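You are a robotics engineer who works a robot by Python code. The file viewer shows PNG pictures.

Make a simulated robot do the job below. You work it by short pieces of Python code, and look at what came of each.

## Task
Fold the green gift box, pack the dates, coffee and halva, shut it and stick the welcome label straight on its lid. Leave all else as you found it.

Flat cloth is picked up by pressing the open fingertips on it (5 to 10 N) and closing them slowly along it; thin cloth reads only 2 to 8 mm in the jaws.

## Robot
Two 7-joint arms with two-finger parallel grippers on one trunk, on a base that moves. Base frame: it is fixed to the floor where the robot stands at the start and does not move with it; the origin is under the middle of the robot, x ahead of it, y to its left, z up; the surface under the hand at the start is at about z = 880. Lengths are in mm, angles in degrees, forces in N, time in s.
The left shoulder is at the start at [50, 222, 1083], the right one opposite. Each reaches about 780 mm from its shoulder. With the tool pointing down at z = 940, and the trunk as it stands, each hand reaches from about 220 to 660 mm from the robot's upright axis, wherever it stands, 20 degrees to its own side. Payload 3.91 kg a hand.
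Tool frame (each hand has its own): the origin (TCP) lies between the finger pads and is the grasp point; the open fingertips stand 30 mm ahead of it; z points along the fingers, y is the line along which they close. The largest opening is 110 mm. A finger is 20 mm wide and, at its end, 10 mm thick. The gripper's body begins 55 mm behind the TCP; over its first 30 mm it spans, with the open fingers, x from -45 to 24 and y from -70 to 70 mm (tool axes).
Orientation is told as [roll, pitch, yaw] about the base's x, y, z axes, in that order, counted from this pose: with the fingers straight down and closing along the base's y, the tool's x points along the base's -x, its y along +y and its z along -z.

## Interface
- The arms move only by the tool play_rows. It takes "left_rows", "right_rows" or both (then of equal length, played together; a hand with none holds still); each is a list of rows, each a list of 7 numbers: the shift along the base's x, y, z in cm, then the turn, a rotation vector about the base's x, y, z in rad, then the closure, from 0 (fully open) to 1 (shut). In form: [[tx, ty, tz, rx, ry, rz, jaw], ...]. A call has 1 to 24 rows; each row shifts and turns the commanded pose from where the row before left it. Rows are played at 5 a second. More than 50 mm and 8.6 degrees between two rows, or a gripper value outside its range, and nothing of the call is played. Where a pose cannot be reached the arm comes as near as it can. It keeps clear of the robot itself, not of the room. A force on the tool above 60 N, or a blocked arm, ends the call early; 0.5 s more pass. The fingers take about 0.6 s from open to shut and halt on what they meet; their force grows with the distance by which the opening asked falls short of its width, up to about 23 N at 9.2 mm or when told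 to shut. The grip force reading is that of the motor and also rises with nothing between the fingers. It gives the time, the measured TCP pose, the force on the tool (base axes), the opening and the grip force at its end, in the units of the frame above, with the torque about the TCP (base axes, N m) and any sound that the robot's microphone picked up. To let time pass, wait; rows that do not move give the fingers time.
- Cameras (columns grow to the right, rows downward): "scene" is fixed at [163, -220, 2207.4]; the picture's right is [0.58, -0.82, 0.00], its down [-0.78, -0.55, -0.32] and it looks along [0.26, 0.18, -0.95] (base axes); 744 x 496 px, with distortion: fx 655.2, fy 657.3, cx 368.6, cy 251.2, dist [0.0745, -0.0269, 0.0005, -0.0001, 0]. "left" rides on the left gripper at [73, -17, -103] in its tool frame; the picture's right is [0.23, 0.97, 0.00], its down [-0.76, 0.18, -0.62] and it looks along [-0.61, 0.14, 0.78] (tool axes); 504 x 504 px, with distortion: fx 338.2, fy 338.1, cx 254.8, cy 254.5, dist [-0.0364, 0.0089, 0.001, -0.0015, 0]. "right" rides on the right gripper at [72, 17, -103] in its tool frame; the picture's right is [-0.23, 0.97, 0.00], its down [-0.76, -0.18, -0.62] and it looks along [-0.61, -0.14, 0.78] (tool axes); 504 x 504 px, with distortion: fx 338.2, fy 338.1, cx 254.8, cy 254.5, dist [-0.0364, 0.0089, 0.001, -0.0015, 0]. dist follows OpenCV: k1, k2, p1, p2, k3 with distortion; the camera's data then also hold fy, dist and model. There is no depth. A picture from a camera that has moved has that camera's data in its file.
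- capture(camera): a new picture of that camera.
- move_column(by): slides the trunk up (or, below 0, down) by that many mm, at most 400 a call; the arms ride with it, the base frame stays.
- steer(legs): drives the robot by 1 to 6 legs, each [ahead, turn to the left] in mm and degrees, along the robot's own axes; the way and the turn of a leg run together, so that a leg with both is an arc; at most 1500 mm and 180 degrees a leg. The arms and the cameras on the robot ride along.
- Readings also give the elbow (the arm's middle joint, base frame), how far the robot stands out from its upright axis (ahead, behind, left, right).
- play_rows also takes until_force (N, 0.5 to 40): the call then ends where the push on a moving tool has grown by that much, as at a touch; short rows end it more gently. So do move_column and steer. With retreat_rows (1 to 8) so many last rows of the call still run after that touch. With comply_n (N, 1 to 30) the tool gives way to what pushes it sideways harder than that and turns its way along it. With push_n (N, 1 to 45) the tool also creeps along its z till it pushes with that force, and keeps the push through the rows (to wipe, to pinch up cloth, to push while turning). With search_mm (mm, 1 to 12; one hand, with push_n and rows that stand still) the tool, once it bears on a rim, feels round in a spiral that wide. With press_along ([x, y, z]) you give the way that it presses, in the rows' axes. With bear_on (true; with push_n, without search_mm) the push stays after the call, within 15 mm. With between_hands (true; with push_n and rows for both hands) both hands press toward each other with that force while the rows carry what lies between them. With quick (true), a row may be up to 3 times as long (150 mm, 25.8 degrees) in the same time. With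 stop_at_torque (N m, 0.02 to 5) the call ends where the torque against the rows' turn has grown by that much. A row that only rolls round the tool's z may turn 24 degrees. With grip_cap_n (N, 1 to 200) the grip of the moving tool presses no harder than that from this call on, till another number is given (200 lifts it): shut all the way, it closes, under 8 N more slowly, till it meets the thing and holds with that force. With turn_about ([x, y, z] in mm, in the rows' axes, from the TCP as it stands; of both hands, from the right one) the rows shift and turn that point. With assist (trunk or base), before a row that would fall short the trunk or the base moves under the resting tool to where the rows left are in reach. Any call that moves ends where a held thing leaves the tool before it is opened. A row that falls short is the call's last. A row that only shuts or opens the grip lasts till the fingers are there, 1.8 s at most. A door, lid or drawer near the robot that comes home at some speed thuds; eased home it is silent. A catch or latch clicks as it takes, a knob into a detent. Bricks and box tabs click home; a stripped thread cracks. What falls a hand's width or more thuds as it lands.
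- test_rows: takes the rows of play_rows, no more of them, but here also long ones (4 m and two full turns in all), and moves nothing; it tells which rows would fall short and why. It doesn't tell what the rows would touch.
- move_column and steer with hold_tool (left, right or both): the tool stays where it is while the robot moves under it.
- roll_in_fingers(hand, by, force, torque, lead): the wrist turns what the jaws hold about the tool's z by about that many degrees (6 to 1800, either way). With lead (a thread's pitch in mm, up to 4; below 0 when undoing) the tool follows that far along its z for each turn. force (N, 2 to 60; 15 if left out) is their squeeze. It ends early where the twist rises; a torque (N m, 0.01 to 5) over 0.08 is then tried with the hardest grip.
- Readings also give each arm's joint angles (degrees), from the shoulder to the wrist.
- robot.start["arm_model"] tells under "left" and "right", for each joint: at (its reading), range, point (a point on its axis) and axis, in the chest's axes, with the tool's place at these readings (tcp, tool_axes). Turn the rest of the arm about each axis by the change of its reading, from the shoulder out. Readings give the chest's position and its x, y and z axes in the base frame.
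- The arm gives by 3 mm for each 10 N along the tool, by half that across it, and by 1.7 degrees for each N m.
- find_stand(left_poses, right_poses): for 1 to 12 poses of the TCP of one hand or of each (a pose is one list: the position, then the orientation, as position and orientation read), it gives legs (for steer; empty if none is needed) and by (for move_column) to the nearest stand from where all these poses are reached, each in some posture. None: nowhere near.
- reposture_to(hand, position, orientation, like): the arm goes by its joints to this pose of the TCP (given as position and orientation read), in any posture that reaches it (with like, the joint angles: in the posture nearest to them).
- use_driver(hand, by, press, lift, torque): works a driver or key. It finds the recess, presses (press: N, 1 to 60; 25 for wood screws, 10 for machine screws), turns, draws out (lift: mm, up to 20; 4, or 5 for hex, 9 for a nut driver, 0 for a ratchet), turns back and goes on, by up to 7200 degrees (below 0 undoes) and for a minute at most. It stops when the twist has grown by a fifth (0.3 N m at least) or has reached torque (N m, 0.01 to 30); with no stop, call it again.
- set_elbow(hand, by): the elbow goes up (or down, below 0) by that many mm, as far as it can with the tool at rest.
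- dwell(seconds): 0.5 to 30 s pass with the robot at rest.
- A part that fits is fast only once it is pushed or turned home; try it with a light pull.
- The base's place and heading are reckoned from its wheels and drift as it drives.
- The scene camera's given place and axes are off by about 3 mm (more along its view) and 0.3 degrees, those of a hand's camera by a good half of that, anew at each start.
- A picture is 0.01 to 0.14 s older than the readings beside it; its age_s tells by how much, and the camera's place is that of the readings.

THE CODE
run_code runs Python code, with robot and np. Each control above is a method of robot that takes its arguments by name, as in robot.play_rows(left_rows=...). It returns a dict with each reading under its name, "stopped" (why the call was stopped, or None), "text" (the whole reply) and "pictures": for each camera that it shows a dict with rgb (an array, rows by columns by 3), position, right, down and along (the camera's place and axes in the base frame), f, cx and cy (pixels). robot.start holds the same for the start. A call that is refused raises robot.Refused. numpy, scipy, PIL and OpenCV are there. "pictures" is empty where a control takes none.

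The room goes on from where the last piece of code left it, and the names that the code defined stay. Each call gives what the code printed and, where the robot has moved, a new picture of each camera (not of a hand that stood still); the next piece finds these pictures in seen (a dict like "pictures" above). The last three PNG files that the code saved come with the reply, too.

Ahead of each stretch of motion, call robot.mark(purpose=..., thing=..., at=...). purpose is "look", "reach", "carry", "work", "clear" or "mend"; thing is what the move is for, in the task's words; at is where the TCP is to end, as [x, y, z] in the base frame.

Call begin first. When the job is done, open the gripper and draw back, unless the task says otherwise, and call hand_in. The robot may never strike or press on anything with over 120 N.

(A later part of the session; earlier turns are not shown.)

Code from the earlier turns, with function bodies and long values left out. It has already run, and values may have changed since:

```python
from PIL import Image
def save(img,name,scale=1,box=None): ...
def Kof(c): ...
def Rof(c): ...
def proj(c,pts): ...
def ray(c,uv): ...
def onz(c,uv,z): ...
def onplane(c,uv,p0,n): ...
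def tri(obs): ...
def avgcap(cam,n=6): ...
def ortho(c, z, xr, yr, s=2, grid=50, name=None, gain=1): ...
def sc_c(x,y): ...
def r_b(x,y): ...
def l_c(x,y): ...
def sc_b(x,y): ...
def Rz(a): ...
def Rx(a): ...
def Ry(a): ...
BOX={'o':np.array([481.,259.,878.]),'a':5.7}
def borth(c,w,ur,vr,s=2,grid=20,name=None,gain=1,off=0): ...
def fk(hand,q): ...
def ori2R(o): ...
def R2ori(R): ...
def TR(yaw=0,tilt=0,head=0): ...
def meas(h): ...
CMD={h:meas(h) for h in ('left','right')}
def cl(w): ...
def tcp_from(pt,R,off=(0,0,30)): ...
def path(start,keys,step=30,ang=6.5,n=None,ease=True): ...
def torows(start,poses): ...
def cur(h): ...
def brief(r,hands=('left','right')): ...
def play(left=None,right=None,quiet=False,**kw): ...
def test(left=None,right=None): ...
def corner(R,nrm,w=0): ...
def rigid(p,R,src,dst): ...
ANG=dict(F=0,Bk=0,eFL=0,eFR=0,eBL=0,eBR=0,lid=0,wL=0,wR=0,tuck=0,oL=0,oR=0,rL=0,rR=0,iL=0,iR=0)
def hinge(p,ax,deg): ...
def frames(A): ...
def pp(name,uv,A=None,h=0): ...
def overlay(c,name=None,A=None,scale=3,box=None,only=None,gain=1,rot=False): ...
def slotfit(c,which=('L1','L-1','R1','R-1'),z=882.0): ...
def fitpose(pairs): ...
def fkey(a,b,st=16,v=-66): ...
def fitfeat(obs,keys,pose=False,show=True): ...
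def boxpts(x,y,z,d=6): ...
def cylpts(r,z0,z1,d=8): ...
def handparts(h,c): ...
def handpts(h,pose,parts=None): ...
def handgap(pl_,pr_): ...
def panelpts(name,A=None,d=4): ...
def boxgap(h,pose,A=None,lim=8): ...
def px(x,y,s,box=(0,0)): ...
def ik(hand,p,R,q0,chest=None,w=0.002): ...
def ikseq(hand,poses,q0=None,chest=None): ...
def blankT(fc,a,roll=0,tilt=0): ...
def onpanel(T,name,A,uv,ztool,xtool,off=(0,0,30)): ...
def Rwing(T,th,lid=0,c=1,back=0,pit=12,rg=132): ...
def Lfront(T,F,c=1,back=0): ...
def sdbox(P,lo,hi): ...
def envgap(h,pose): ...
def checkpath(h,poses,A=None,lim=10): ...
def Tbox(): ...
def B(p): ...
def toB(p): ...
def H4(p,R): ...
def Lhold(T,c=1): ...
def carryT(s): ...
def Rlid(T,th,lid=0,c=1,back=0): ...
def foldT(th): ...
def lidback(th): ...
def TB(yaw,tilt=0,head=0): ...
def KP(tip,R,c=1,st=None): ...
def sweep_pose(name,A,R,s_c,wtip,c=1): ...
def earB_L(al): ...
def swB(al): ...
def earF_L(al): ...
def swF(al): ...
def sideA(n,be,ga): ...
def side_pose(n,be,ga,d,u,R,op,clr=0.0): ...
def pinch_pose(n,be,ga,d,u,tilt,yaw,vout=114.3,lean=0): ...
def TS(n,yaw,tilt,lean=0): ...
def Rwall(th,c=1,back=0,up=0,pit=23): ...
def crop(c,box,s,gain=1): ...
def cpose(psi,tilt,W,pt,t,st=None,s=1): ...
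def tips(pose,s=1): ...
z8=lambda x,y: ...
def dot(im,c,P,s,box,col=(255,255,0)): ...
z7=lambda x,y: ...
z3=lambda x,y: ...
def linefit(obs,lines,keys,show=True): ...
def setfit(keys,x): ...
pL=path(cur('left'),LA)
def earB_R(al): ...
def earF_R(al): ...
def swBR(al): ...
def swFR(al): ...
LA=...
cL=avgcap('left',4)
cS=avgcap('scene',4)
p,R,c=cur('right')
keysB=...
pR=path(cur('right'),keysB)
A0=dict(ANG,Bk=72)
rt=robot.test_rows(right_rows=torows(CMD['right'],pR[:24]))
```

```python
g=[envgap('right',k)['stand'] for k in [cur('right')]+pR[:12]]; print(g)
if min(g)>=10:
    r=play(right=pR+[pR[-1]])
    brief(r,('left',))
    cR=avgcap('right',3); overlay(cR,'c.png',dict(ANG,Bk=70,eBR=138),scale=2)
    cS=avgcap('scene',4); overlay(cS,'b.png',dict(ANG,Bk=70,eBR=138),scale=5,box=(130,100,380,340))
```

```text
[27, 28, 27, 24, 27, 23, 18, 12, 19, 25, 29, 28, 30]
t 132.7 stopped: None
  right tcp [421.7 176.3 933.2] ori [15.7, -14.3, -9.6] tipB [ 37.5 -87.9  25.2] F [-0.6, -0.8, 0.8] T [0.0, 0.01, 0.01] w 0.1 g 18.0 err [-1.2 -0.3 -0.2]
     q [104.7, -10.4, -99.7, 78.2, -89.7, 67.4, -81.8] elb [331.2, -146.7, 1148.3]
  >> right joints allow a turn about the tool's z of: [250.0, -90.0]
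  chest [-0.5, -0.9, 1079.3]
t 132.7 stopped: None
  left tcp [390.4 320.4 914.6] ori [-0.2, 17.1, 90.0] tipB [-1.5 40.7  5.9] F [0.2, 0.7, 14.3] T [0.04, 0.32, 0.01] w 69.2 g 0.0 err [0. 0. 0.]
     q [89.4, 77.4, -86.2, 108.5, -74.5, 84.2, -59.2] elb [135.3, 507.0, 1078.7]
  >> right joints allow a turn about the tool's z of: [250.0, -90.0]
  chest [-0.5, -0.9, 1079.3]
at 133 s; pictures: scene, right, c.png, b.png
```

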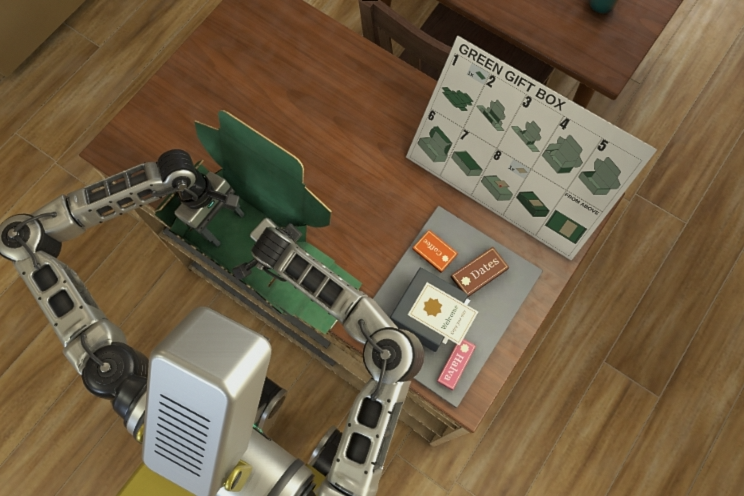

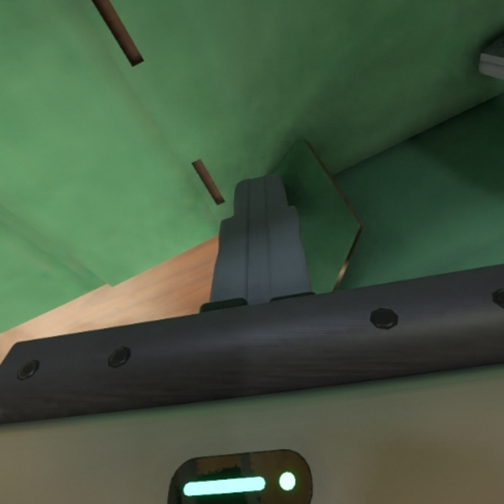

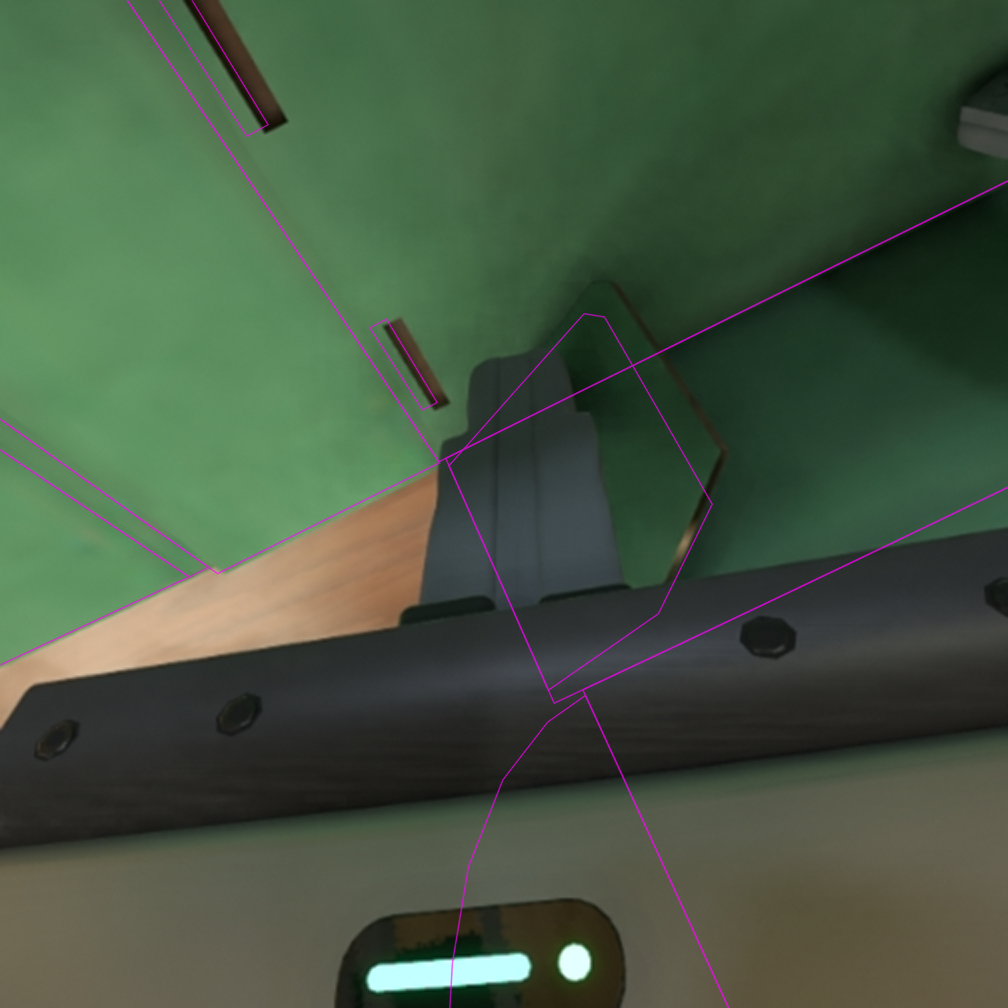

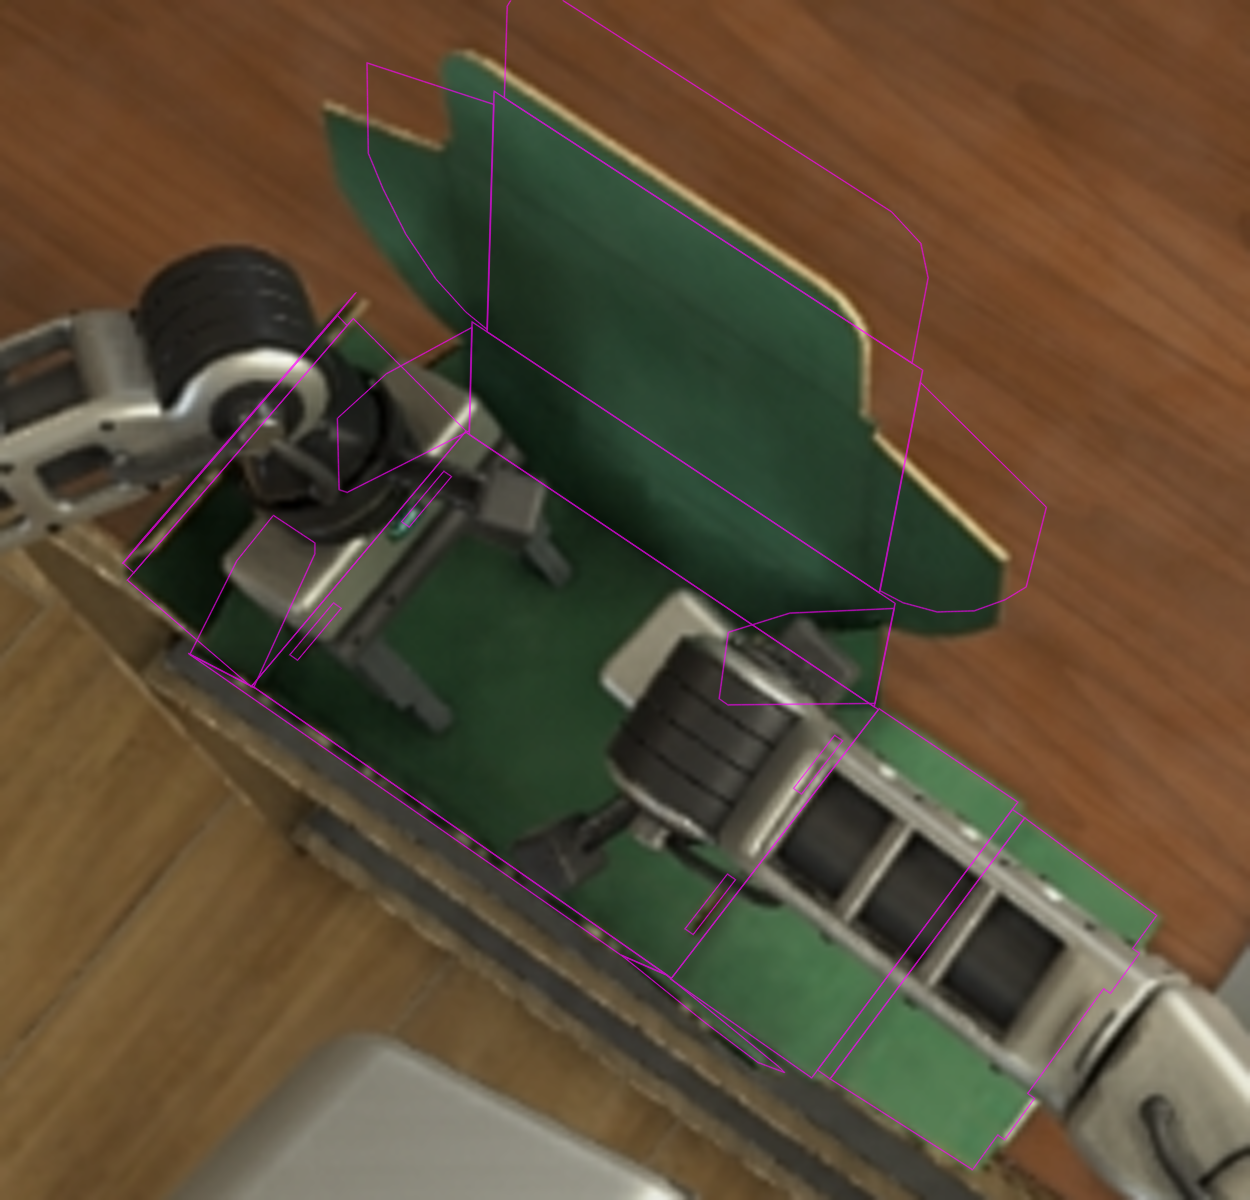

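```python
z2=lambda x,y: px(x,y,2,(0,0,504,504))
ANG.update(Bk=78,eBR=135)
obs=[(cR,'base',(-23,-106.5),z2(276,127),1.25),(cR,'base',(23,-106.5),z2(393,321),1.25),(cR,'base',(52,-106.5),z2(441,406),1.25),(cR,'eBR',(126,-177),z2(722,452),0),(cR,'eBR',(78,-177),z2(610,281),0)]
lines=[(cR,'oR',(72.5,-112.7),(72.5,-186),z2(300,533),1.25),(cR,'iR',(68.5,-192.5),(65.5,-263),z2(5,662),1.25)]
x=linefit(obs,lines,['Bk','eBR'])
```

```text
{'Bk': 79.4, 'eBR': 140.6, 'x': 393.0, 'y': 274.3, 'a': -0.0} res [ 0.1 -1.  -0.3 -0.2  0.4 -0.9 -0.8 -0.6  0.2  1.9  1.   0.8]
at 133 s; pictures: none, as the robot has not moved
```

```python
setfit(['Bk','eBR'],x); ANG.update(eBR=75)
def swFR(al):
    A=dict(ANG,eFR=al,eBR=74,F=np.interp(al,[0,20,90,135],[80,84,85,81])); return sweep_pose('eFR',A,earF_R(al),np.interp(al,[0,60,135],[52,47,44]),15),A
keysF=[KP((16,-122,26),TB(-14,21,40),1),KP((-28,-172,24),TB(-24,22,42),1),KP((-76,-199,20),TB(-33,22,44),1),KP((-101,-180,17),TB(-37,22,45),1,22)]+[swFR(a)[0]+(20,) for a in (-8,20,45,70,95,120,138)]
pR=path(cur('right'),keysF)
checkpath('right',pR[2:10],lim=6); print(len(pR),min(handgap(cur('left'),k) for k in pR))
print(robot.test_rows(right_rows=torows(CMD['right'],pR[:24]))['text'])
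robot.mark(purpose='work',thing='green gift box: front right ear',at=[float(x) for x in keysF[-1][0]])
r=play(right=pR+[pR[-1]])
cR=avgcap('right',3); overlay(cR,'c.png',dict(ANG,eFR=138),scale=2)
cS=avgcap('scene',4); overlay(cS,'b.png',dict(ANG,eFR=138),scale=5,box=(130,100,380,340))
```

```text
5 [('finger', 'eFR', 5.7)]
6 [('finger', 'eFR', 4.9)]
7 [('finger', 'eFR', 0.2)]
right 8 {'stand': 103, 'table': 18, 'tray': 70, 'card': 358}
17 (33.6, 'cam', 'body')
every row is in reach
t 136.7 stopped: None
  right tcp [360.7 180.9 931.1] ori [11.6, 7.6, -23.4] tipB [-33.5 -86.3  22. ] F [0.6, -1.1, -0.8] T [-0.01, 0.01, 0.01] w 0.1 g 17.7 err [0.9 1.4 0.8]
     q [100.0, -10.1, -94.1, 77.9, -76.0, 72.9, -69.1] elb [335.5, -148.9, 1126.6]
  >> right joints allow a turn about the tool's z of: [260.0, -100.0]
  chest [-1.8, -0.9, 1080.4]
at 137 s; pictures: scene, right, c.png, b.png
```

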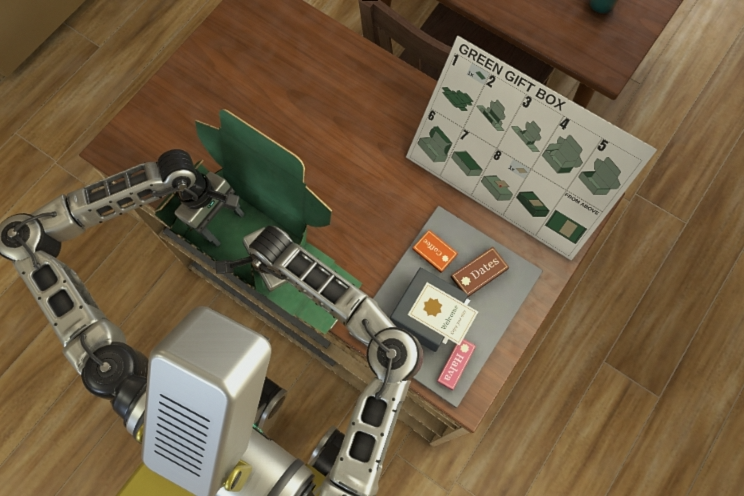

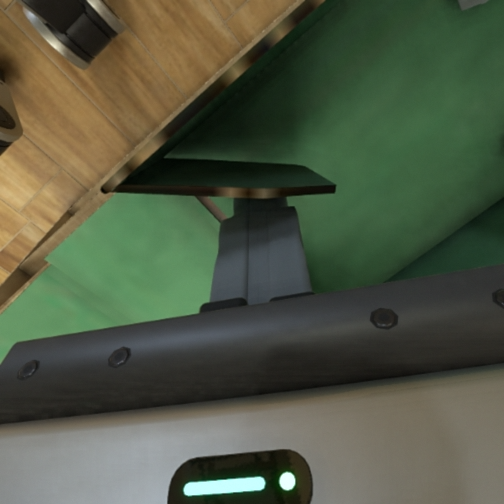

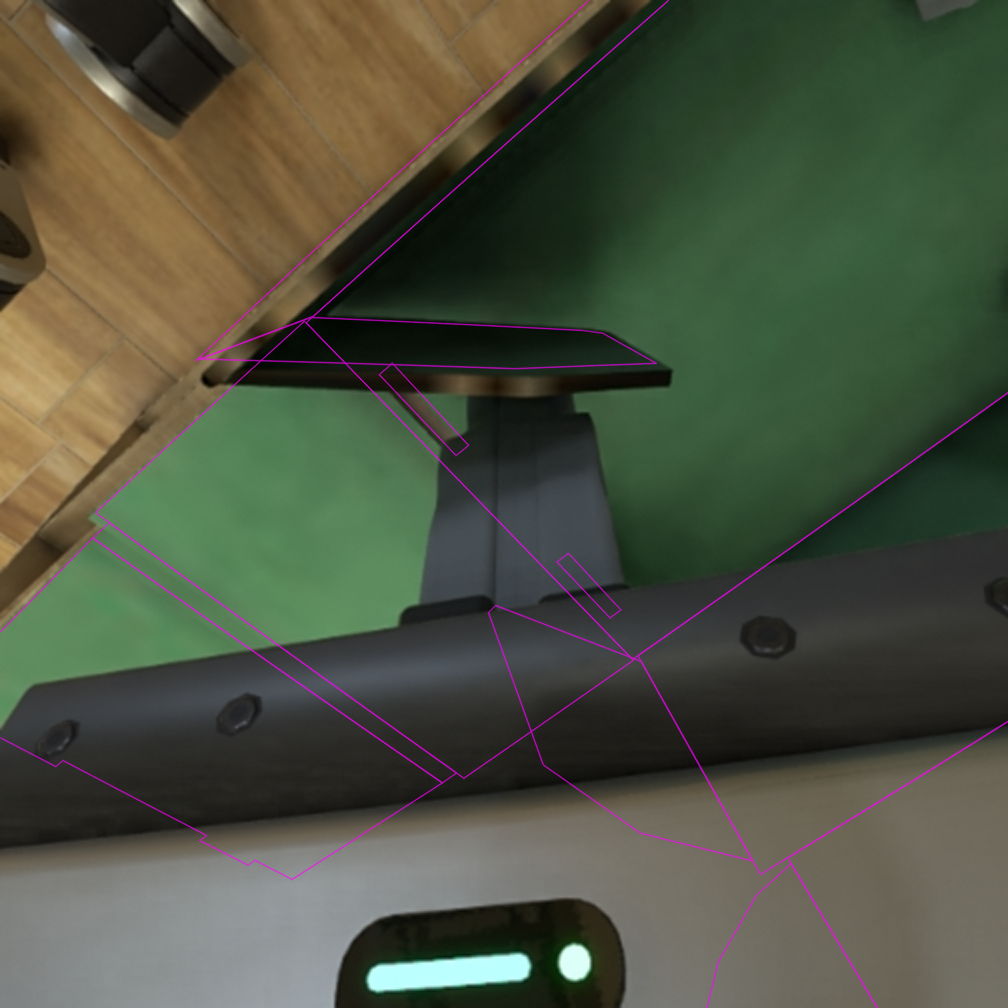

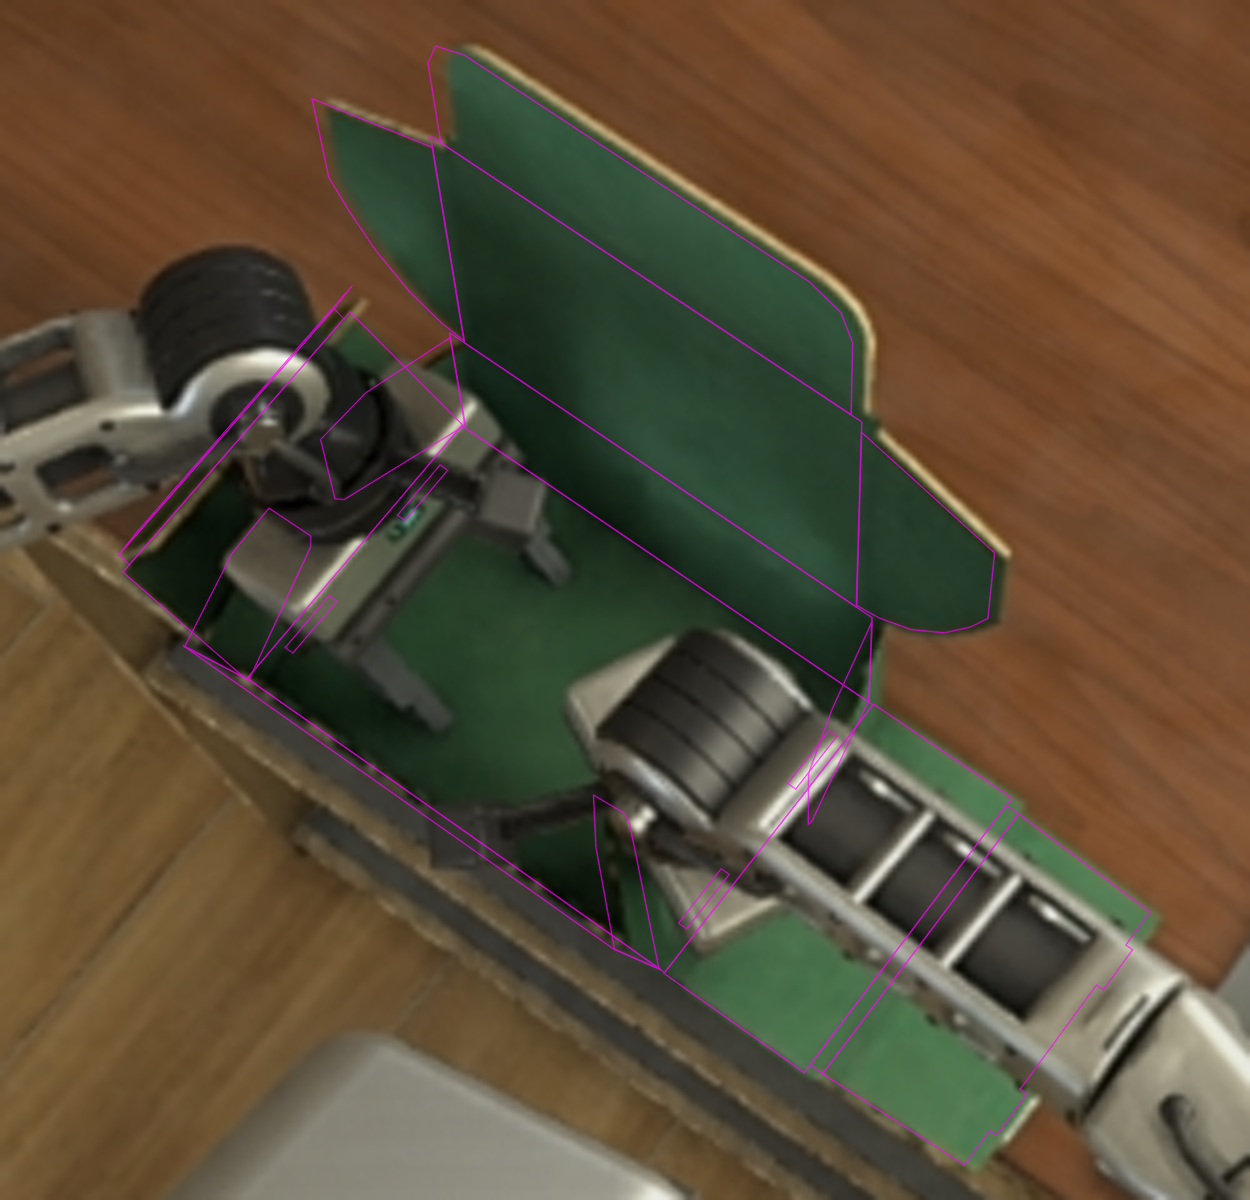

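```python
ANG.update(F=82,Bk=78,eFR=76,eBR=76)
keysP=[KP((-27,-97,55),TB(-36,14,98),1),KP((-16,-112,92),TB(-58,12,94),cl(10)),KP((2,-120,92),TB(-90,8,90),cl(92))]
pR=path(cur('right'),keysP,ang=7.5)
checkpath('right',pR[3:],lim=6); print(len(pR),min(handgap(cur('left'),k) for k in pR))
t=robot.test_rows(right_rows=torows(CMD['right'],pR[:24]))['text']; print(t)
if 'every row' in t:
    robot.mark(purpose='reach',thing='green gift box: right ears',at=[float(x) for x in keysP[-1][0]])
    r=play(right=pR)
    cR=avgcap('right',4); overlay(cR,'c.png',None,scale=2)
```

```text
right 8 {'stand': 178, 'table': 79, 'tray': 164, 'card': 322}
11 (31.5, 'cam', 'body')
every row is in reach
t 139.3 stopped: None
  right tcp [ 393.9  152.2 1002.7] ori [-0.1, 7.8, -89.7] tipB [   0.8 -118.    93. ] F [0.0, -0.3, -0.8] T [0.01, 0.02, 0.02] w 92.3 g 0.0 err [-1.1  2.1  1. ]
     q [111.4, -9.6, -94.7, 70.0, -65.6, 82.0, -11.6] elb [321.1, -152.3, 1184.2]
  >> right joints allow a turn about the tool's z of: [200.0, -160.0]
  chest [-1.8, -0.8, 1080.4]
at 139 s; pictures: scene, right, c.png
```

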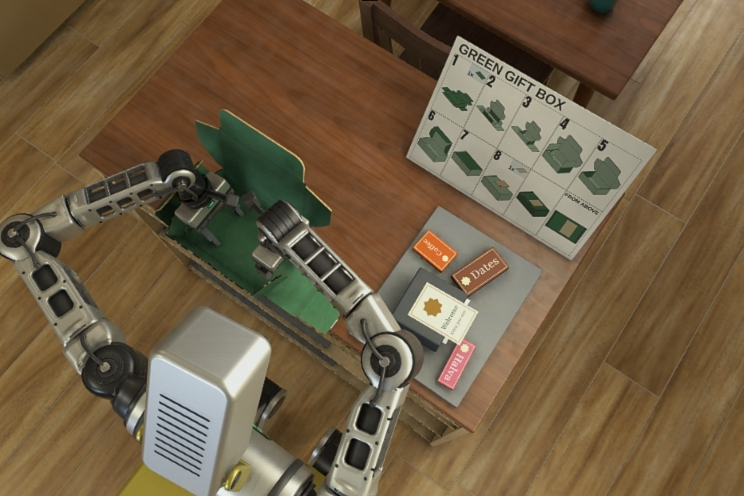

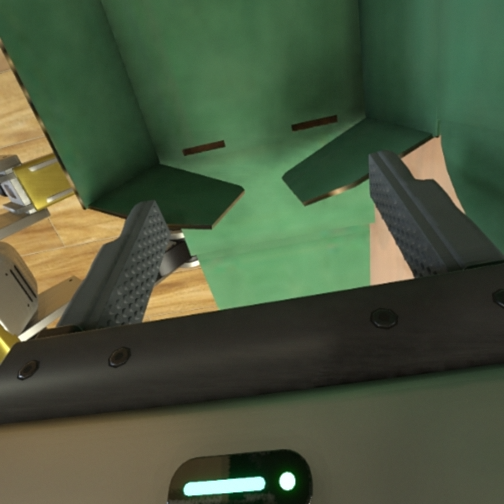

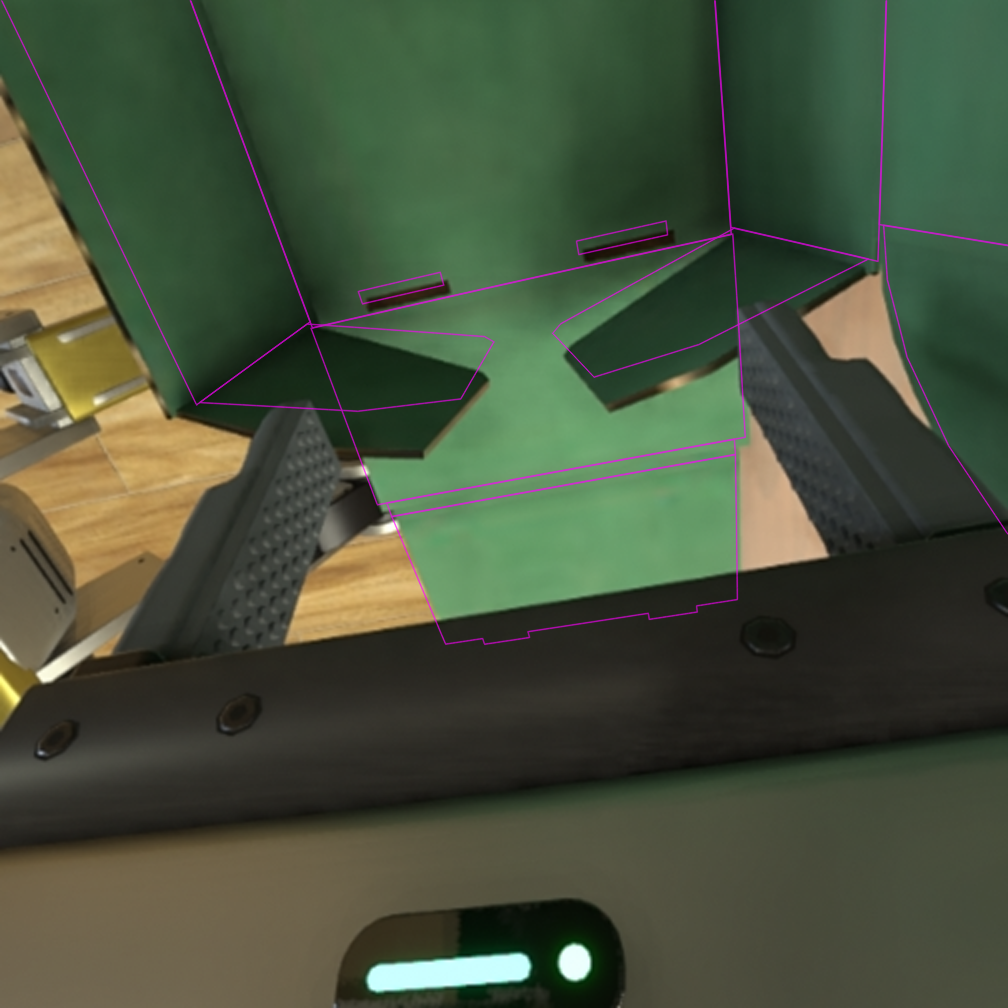

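```python
obs=[(cR,'base',(-52,-106.5),z2(368,306),1.25),(cR,'base',(-23,-106.5),z2(449,287),1.25),(cR,'base',(23,-106.5),z2(585,257),1.25),(cR,'base',(52,-106.5),z2(674,237),1.25),
(cR,'eBR',(126,-177),z2(609,409),0),(cR,'eBR',(76,-176),z2(565,356),0),(cR,'eFR',(-126,-177),z2(424,455),0),(cR,'eFR',(-76,-176),z2(488,380),0),(cR,'F',(-143.5,-110.5),z2(172,416),0),(cR,'Bk',(145.5,-110.5),z2(878,272),0)]
lines=[(cR,'F',(-143.5,110.5),(-143.5,-110.5),z2(5,90),0)]
keys=['F','Bk','eFR','eBR']; x=linefit(obs,lines,keys); setfit(keys,x)
im=np.ascontiguousarray(overlay(cR,None,None,scale=3,box=(60,100,470,280),gain=1.5)); Image.fromarray(im).save('c.png')
for n,s in (('eFR',-1),('eBR',1)):
    for sc in (20,30,40):
        h=142-3*sc/42
        print(n,sc,pp(n,(s*h,-110.5-sc)).round(1),pp(n,(s*h,-110.5-sc),dict(ANG,F=91,Bk=91)).round(1))
```

```text
{'F': 72.3, 'Bk': 79.2, 'eFR': 69.0, 'eBR': 69.6, 'x': 394.7, 'y': 271.4, 'a': -0.0} res [-0.7 -0.3 -0.3 -0.1 -0.4 -0.4 -0.3 -0.3 -0.2 -0.3  2.  -0.7  0.3 -0.1 -0.4  0.1 -0.3  0.9  0.2  1.   0.2]
eFR 20 [ -75.1 -117.7   72.5] [ -52.1 -117.7   69.7]
eFR 30 [ -66.  -121.3   74.7] [ -42.8 -121.3   68.9]
eFR 40 [ -56.9 -124.8   76.8] [ -33.5 -124.8   68. ]
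eBR 20 [  66.4 -117.5   72.4] [  52.1 -117.5   69.7]
eBR 30 [  57.1 -121.    73.4] [  42.7 -121.    68.9]
eBR 40 [  47.8 -124.5   74.5] [  33.4 -124.5   68. ]
at 139 s; pictures: c.png
```

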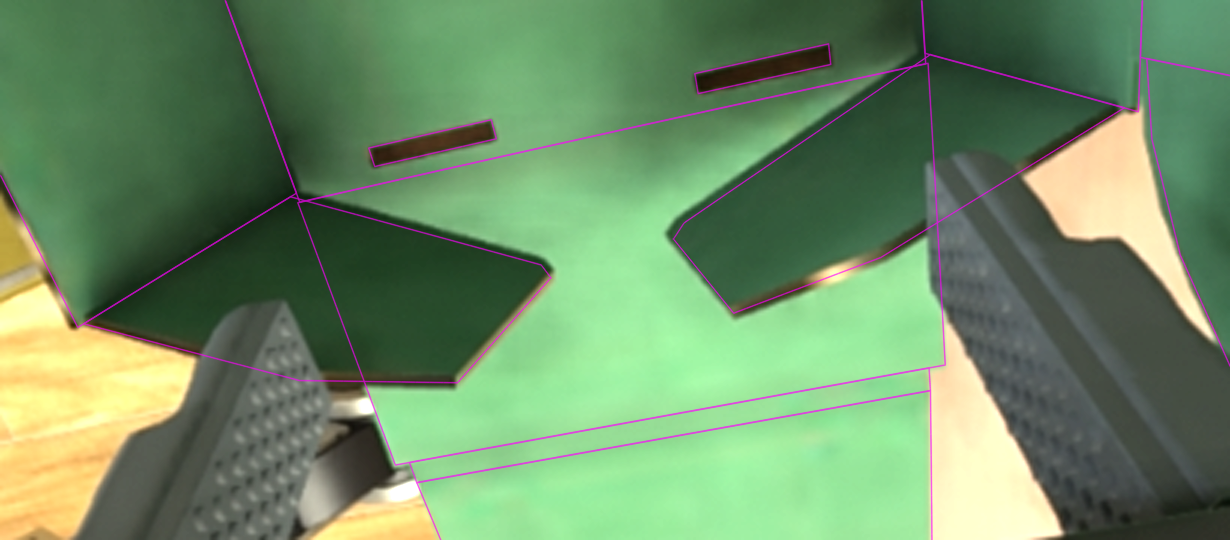

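```python
def earpress(tF,tB,dz=0,tilt=5,v=-123.5,ex=0):
    f=lambda t:(72+67.2*np.cos(np.radians(t))-34.6*np.sin(np.radians(t)),1.25+67.2*np.sin(np.radians(t))+37*np.cos(np.radians(t)))
    (uF,wF),(uB,wB)=f(tF),f(tB); W=min(110,uF+uB-1)-ex
    R=Rz(BOX['a'])@Ry(np.degrees(np.arctan2(wF-wB,W+6)))@TR(-90,tilt,90)
    return KP(((uB-uF)/2,v,(wF+wB)/2+dz),R,cl(W))
CMD['right']=meas('right')
k0=earpress(72.3,79.2,4); k1=earpress(72.3,79.2,-4)
print(tips(k0),110*(1-k0[2]))
robot.mark(purpose='reach',thing='green gift box: right ears',at=[float(x) for x in earpress(72.3,79.2)[0]])
r=play(right=path(cur('right'),[k0],n=3),quiet=True)
r=play(right=path(cur('right'),[k1],n=4,ease=False),until_force=3.5)
print(tips((*meas('right'),cl(r['right_width']))))
```

```text
[array([  50.1, -113.5,   79.1]), array([  50.1, -133.5,   77.4]), array([ -58.9, -113.5,   81.3]), array([ -59. , -133.5,   79.6])] 109.07381990776693
t 141.6 stopped: stopped in row 3 (right hand): the force on the tool changed by as much as was asked; the commanded pose now lies on the row's line, as far along as the tool got
  right tcp [391.9 144.4 988.5] ori [-0.9, 5.0, -90.4] tipB [  -3.2 -124.4   78.6] F [0.5, -1.2, 0.2] T [0.01, 0.01, 0.01] w 109.0 g 0.1 err [0. 0. 0.]
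     q [111.4, -10.0, -97.4, 70.3, -64.4, 82.3, -11.5] elb [321.2, -151.1, 1183.3]
  >> right joints allow a turn about the tool's z of: [200.0, -160.0]
  >> stopped in row 3 (right hand): the force on the tool changed by as much as was asked; the commanded pose now lies on the row's line, as far along as the tool got
  chest [-1.8, -0.8, 1080.2]
[array([  51.3, -114.7,   78.6]), array([  51.2, -134.7,   76.9]), array([ -57.7, -114.2,   80.3]), array([ -57.8, -134.1,   78.6])]
at 142 s; pictures: scene, right
```

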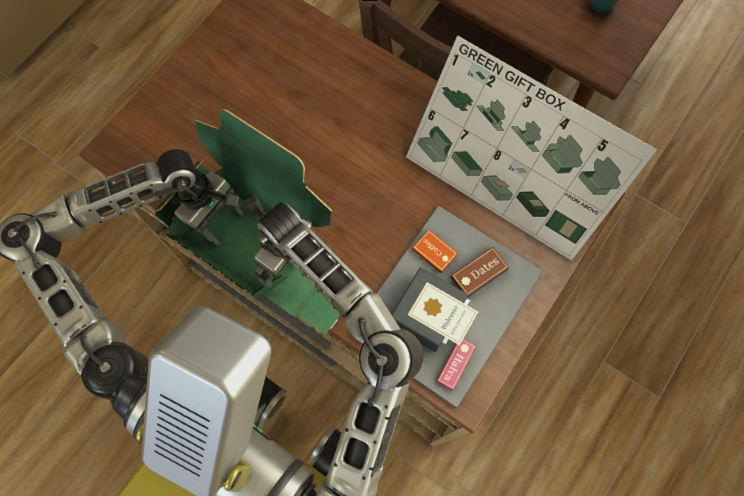

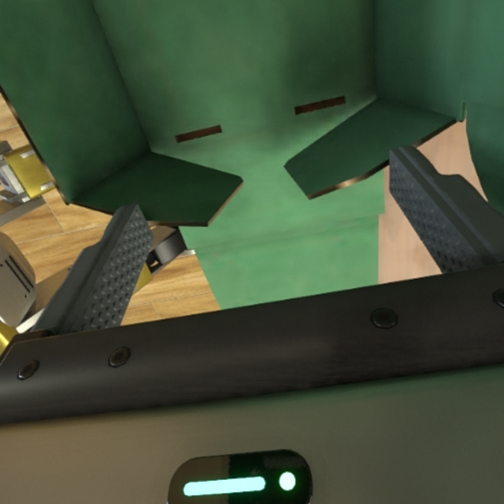

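```python
off=CMD['right'][0]-earpress(72.3,79.2)[0]; print(off)
pR=[]
for t in (0,0,0.1,0.25,0.42,0.6,0.76,0.9,1.0,1.0):
    k=earpress(72.3+19.2*t,79.2+12.3*t,-2.6,ex=3*t); pR.append((k[0]+off,k[1],k[2]))
robot.mark(purpose='work',thing='green gift box: front and back walls',at=[float(x) for x in pR[-1][0]])
r=play(right=pR)
cR=avgcap('right',4); overlay(cR,'c.png',dict(ANG,F=90,Bk=90),scale=2)
cS=avgcap('scene',4); overlay(cS,'b.png',dict(ANG,F=90,Bk=90),scale=5,box=(130,100,380,340))
```

```text
[ 1.  -0.9  3.3]
t 143.9 stopped: None
  right tcp [394.7 142.5 982. ] ori [-0.3, 5.0, -90.1] tipB [  -0.1 -126.3   72.1] F [-1.2, -1.7, 12.5] T [-0.07, 0.1, -0.02] w 66.9 g 0.1 err [-1.  -1.9  4. ]
     q [110.9, -9.9, -98.0, 70.7, -65.3, 81.4, -11.5] elb [323.9, -149.2, 1179.3]
  >> right joints allow a turn about the tool's z of: [200.0, -160.0]
  chest [-2.0, -0.1, 1079.9]
at 144 s; pictures: scene, right, c.png, b.png
```

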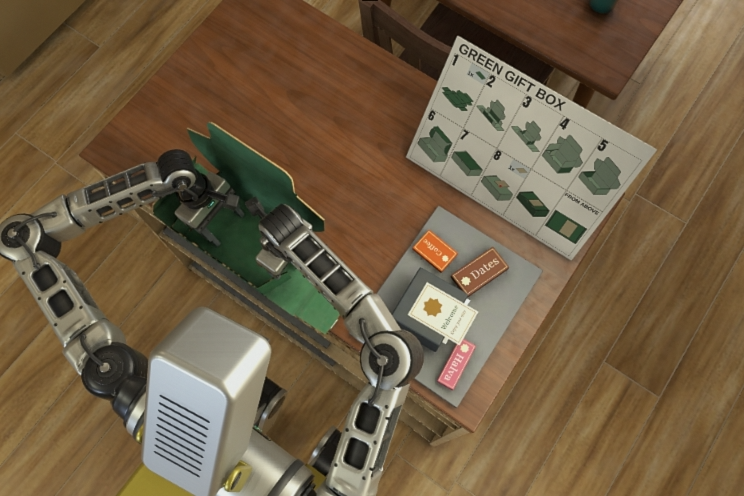

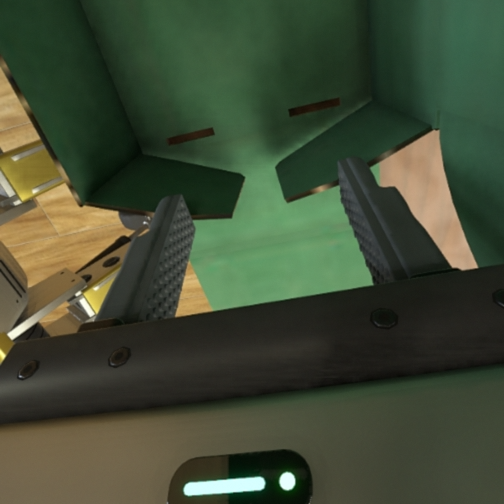

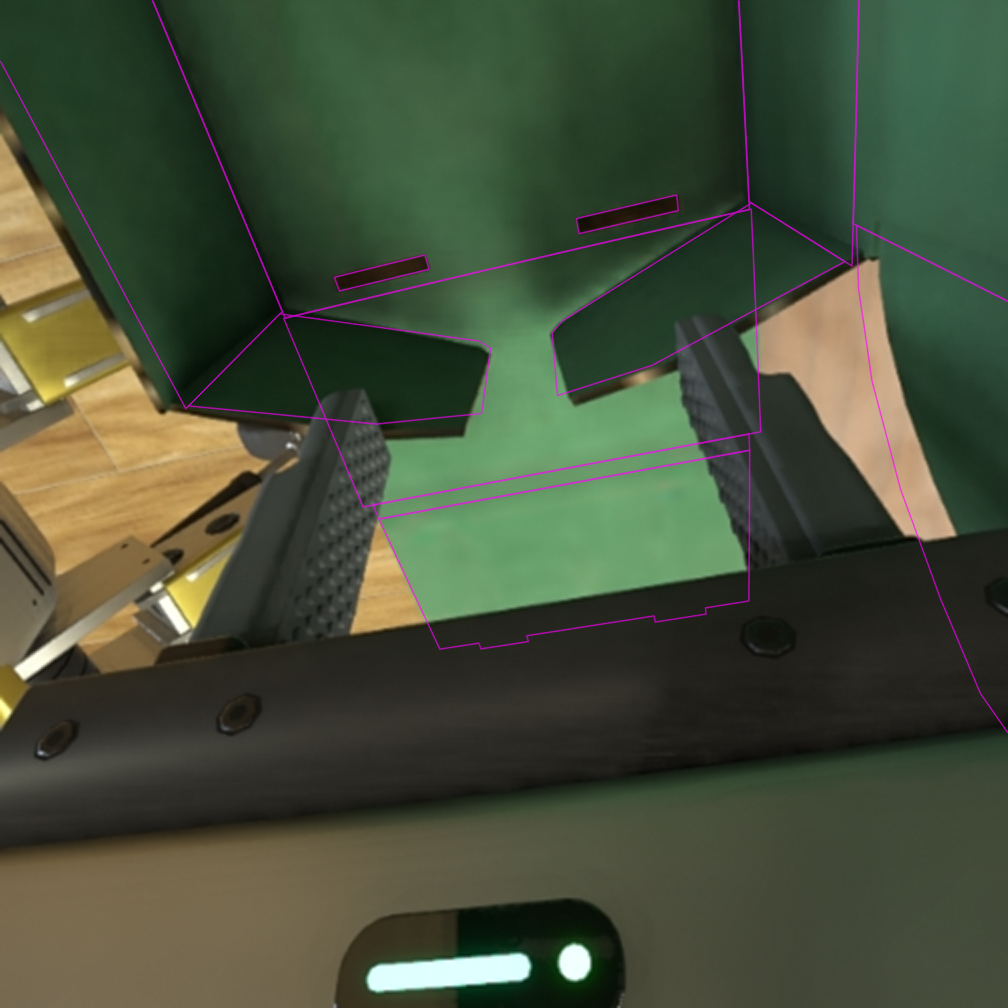

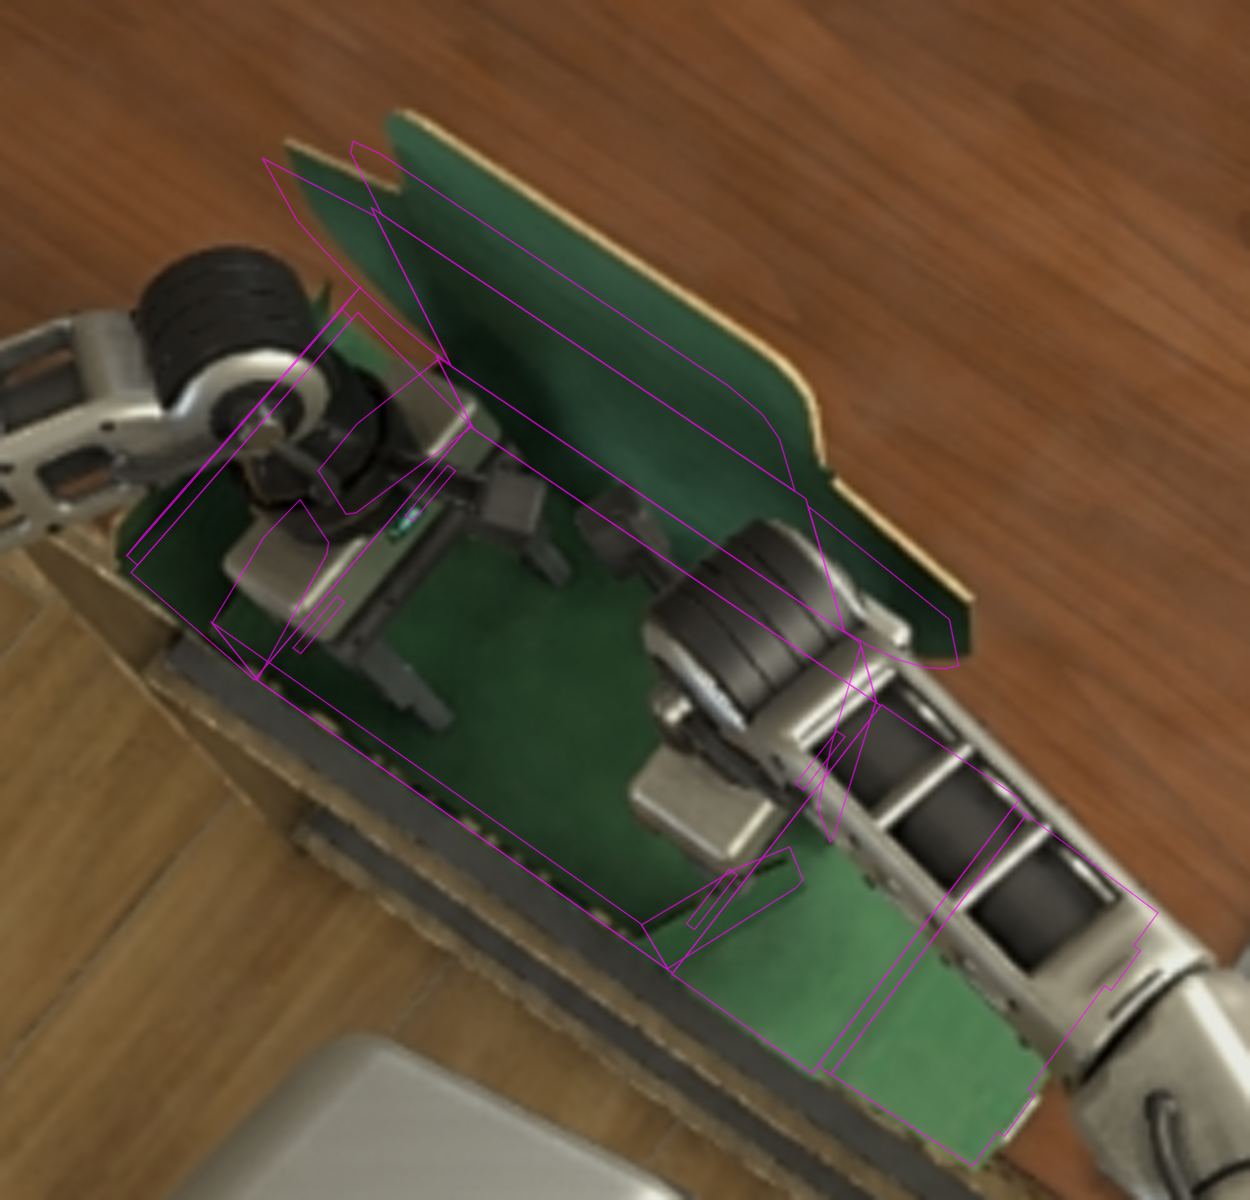

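```python
p,R,c=cur('right'); W0=110*(1-c)
pR=[(p+[0.5*t,1.5*t,-3.0*t],R,cl(W0-15*t)) for t in (0.25,0.55,0.85,1,1)]
r=play(right=pR)
cR=avgcap('right',4); overlay(cR,'c.png',dict(ANG,F=90,Bk=90),scale=2)
cS=avgcap('scene',4); overlay(cS,'b.png',dict(ANG,F=90,Bk=90),scale=5,box=(130,100,380,340))
brief(r,('left',))
```

```text
t 145.6 stopped: None
  right tcp [395.8 145.  979. ] ori [0.1, 5.5, -90.2] tipB [   1.2 -123.5   69.1] F [-2.9, -2.0, 12.1] T [0.0, -0.07, -0.06] w 51.7 g 0.1 err [-0.4 -0.9  4. ]
     q [110.6, -10.1, -98.2, 70.8, -65.8, 80.7, -11.3] elb [321.7, -152.3, 1178.9]
  >> right joints allow a turn about the tool's z of: [200.0, -160.0]
  chest [-2.0, -0.1, 1079.8]
t 145.6 stopped: None
  left tcp [390.4 320.3 914.7] ori [-0.3, 17.0, 90.0] tipB [-4.2 40.1  6. ] F [1.2, 1.2, 14.0] T [0.06, 0.28, -0.04] w 69.2 g 0.0 err [ 0.  -0.1  0.1]
     q [89.2, 77.4, -86.3, 108.4, -74.7, 83.9, -59.3] elb [131.8, 506.3, 1082.7]
  >> right joints allow a turn about the tool's z of: [200.0, -160.0]
  chest [-2.0, -0.1, 1079.8]
at 146 s; pictures: scene, right, c.png, b.png
```

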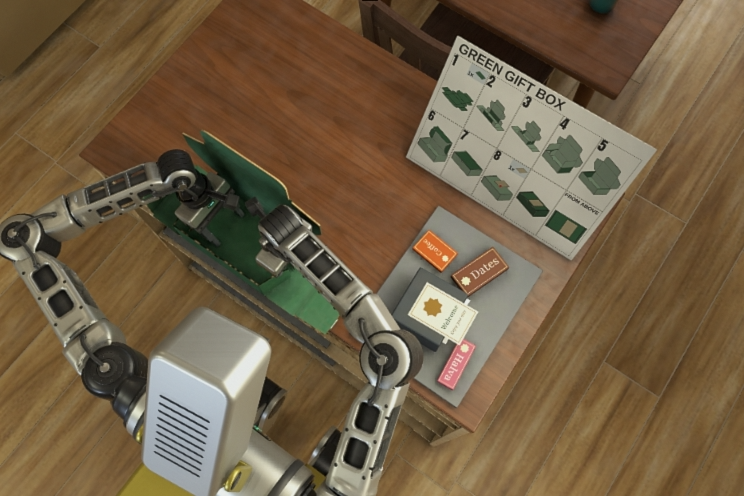

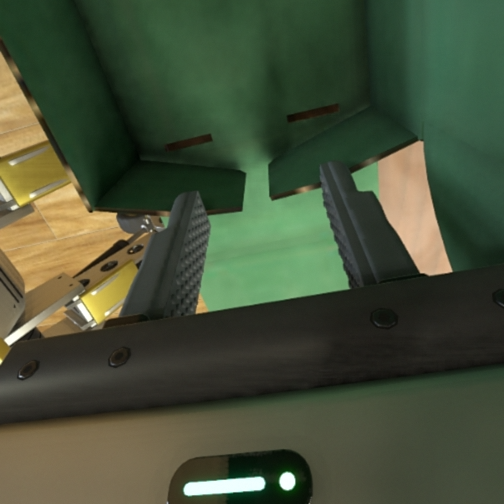

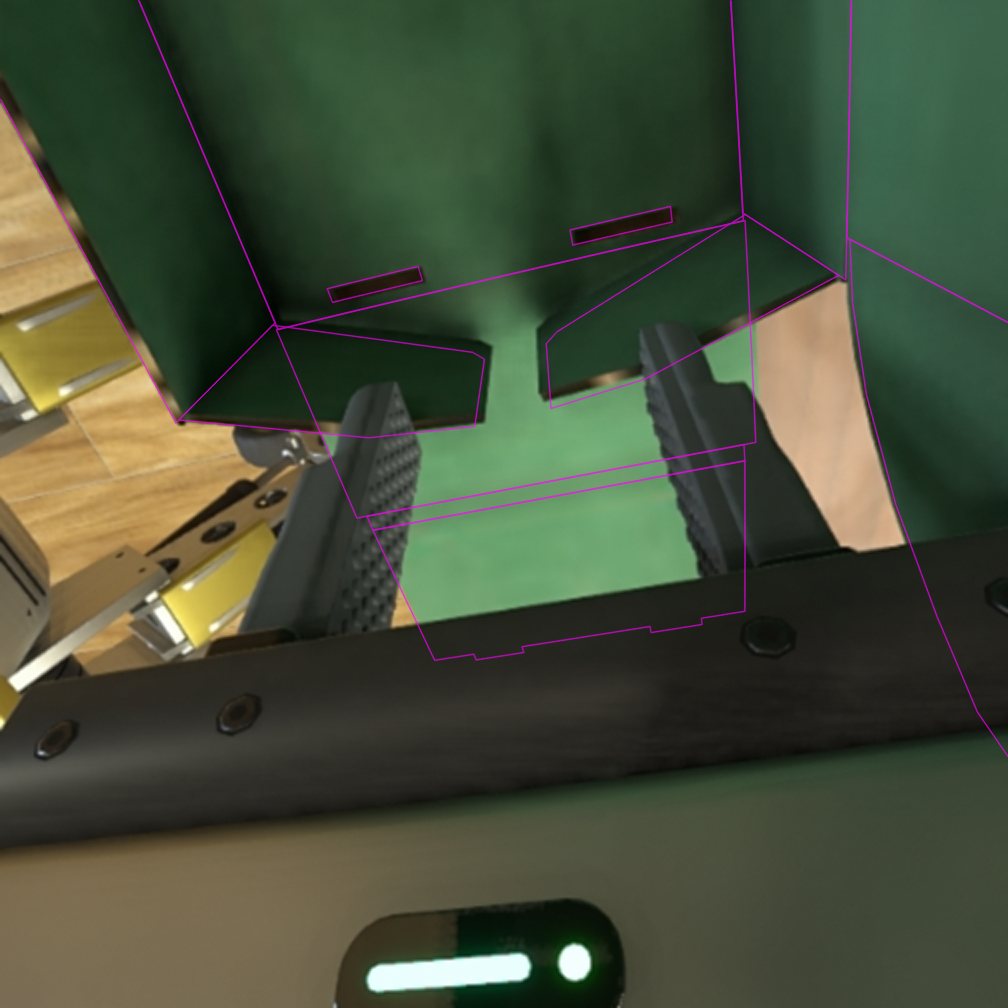

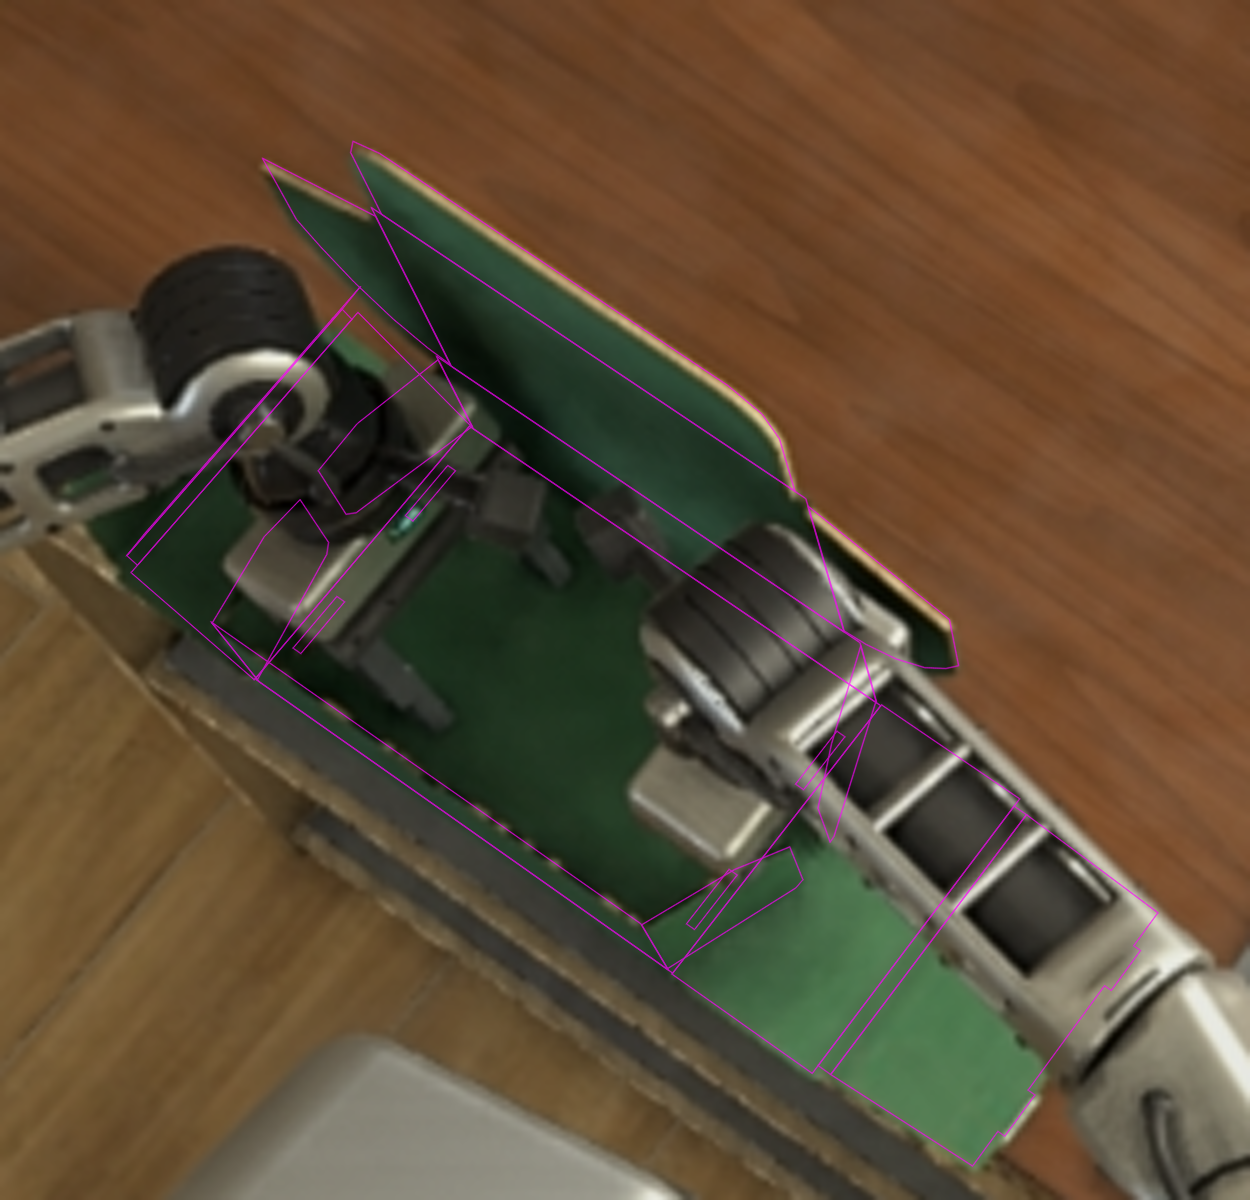

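```python
ANG.update(F=90,Bk=90,eFR=74,eBR=74)
cS=avgcap('scene',8)
ims=[overlay(cS,None,dict(ANG,oL=b,rL=5,iL=60),scale=9,box=(135,140,215,245),only=['oL','rL','iL','eFL','eBL'],gain=1.7) for b in (28,)]
ims.append(crop(cS,(135,140,215,245),9,1.9))
Image.fromarray(np.hstack(ims)).save('a.png')
```

```text
at 146 s; pictures: a.png
```

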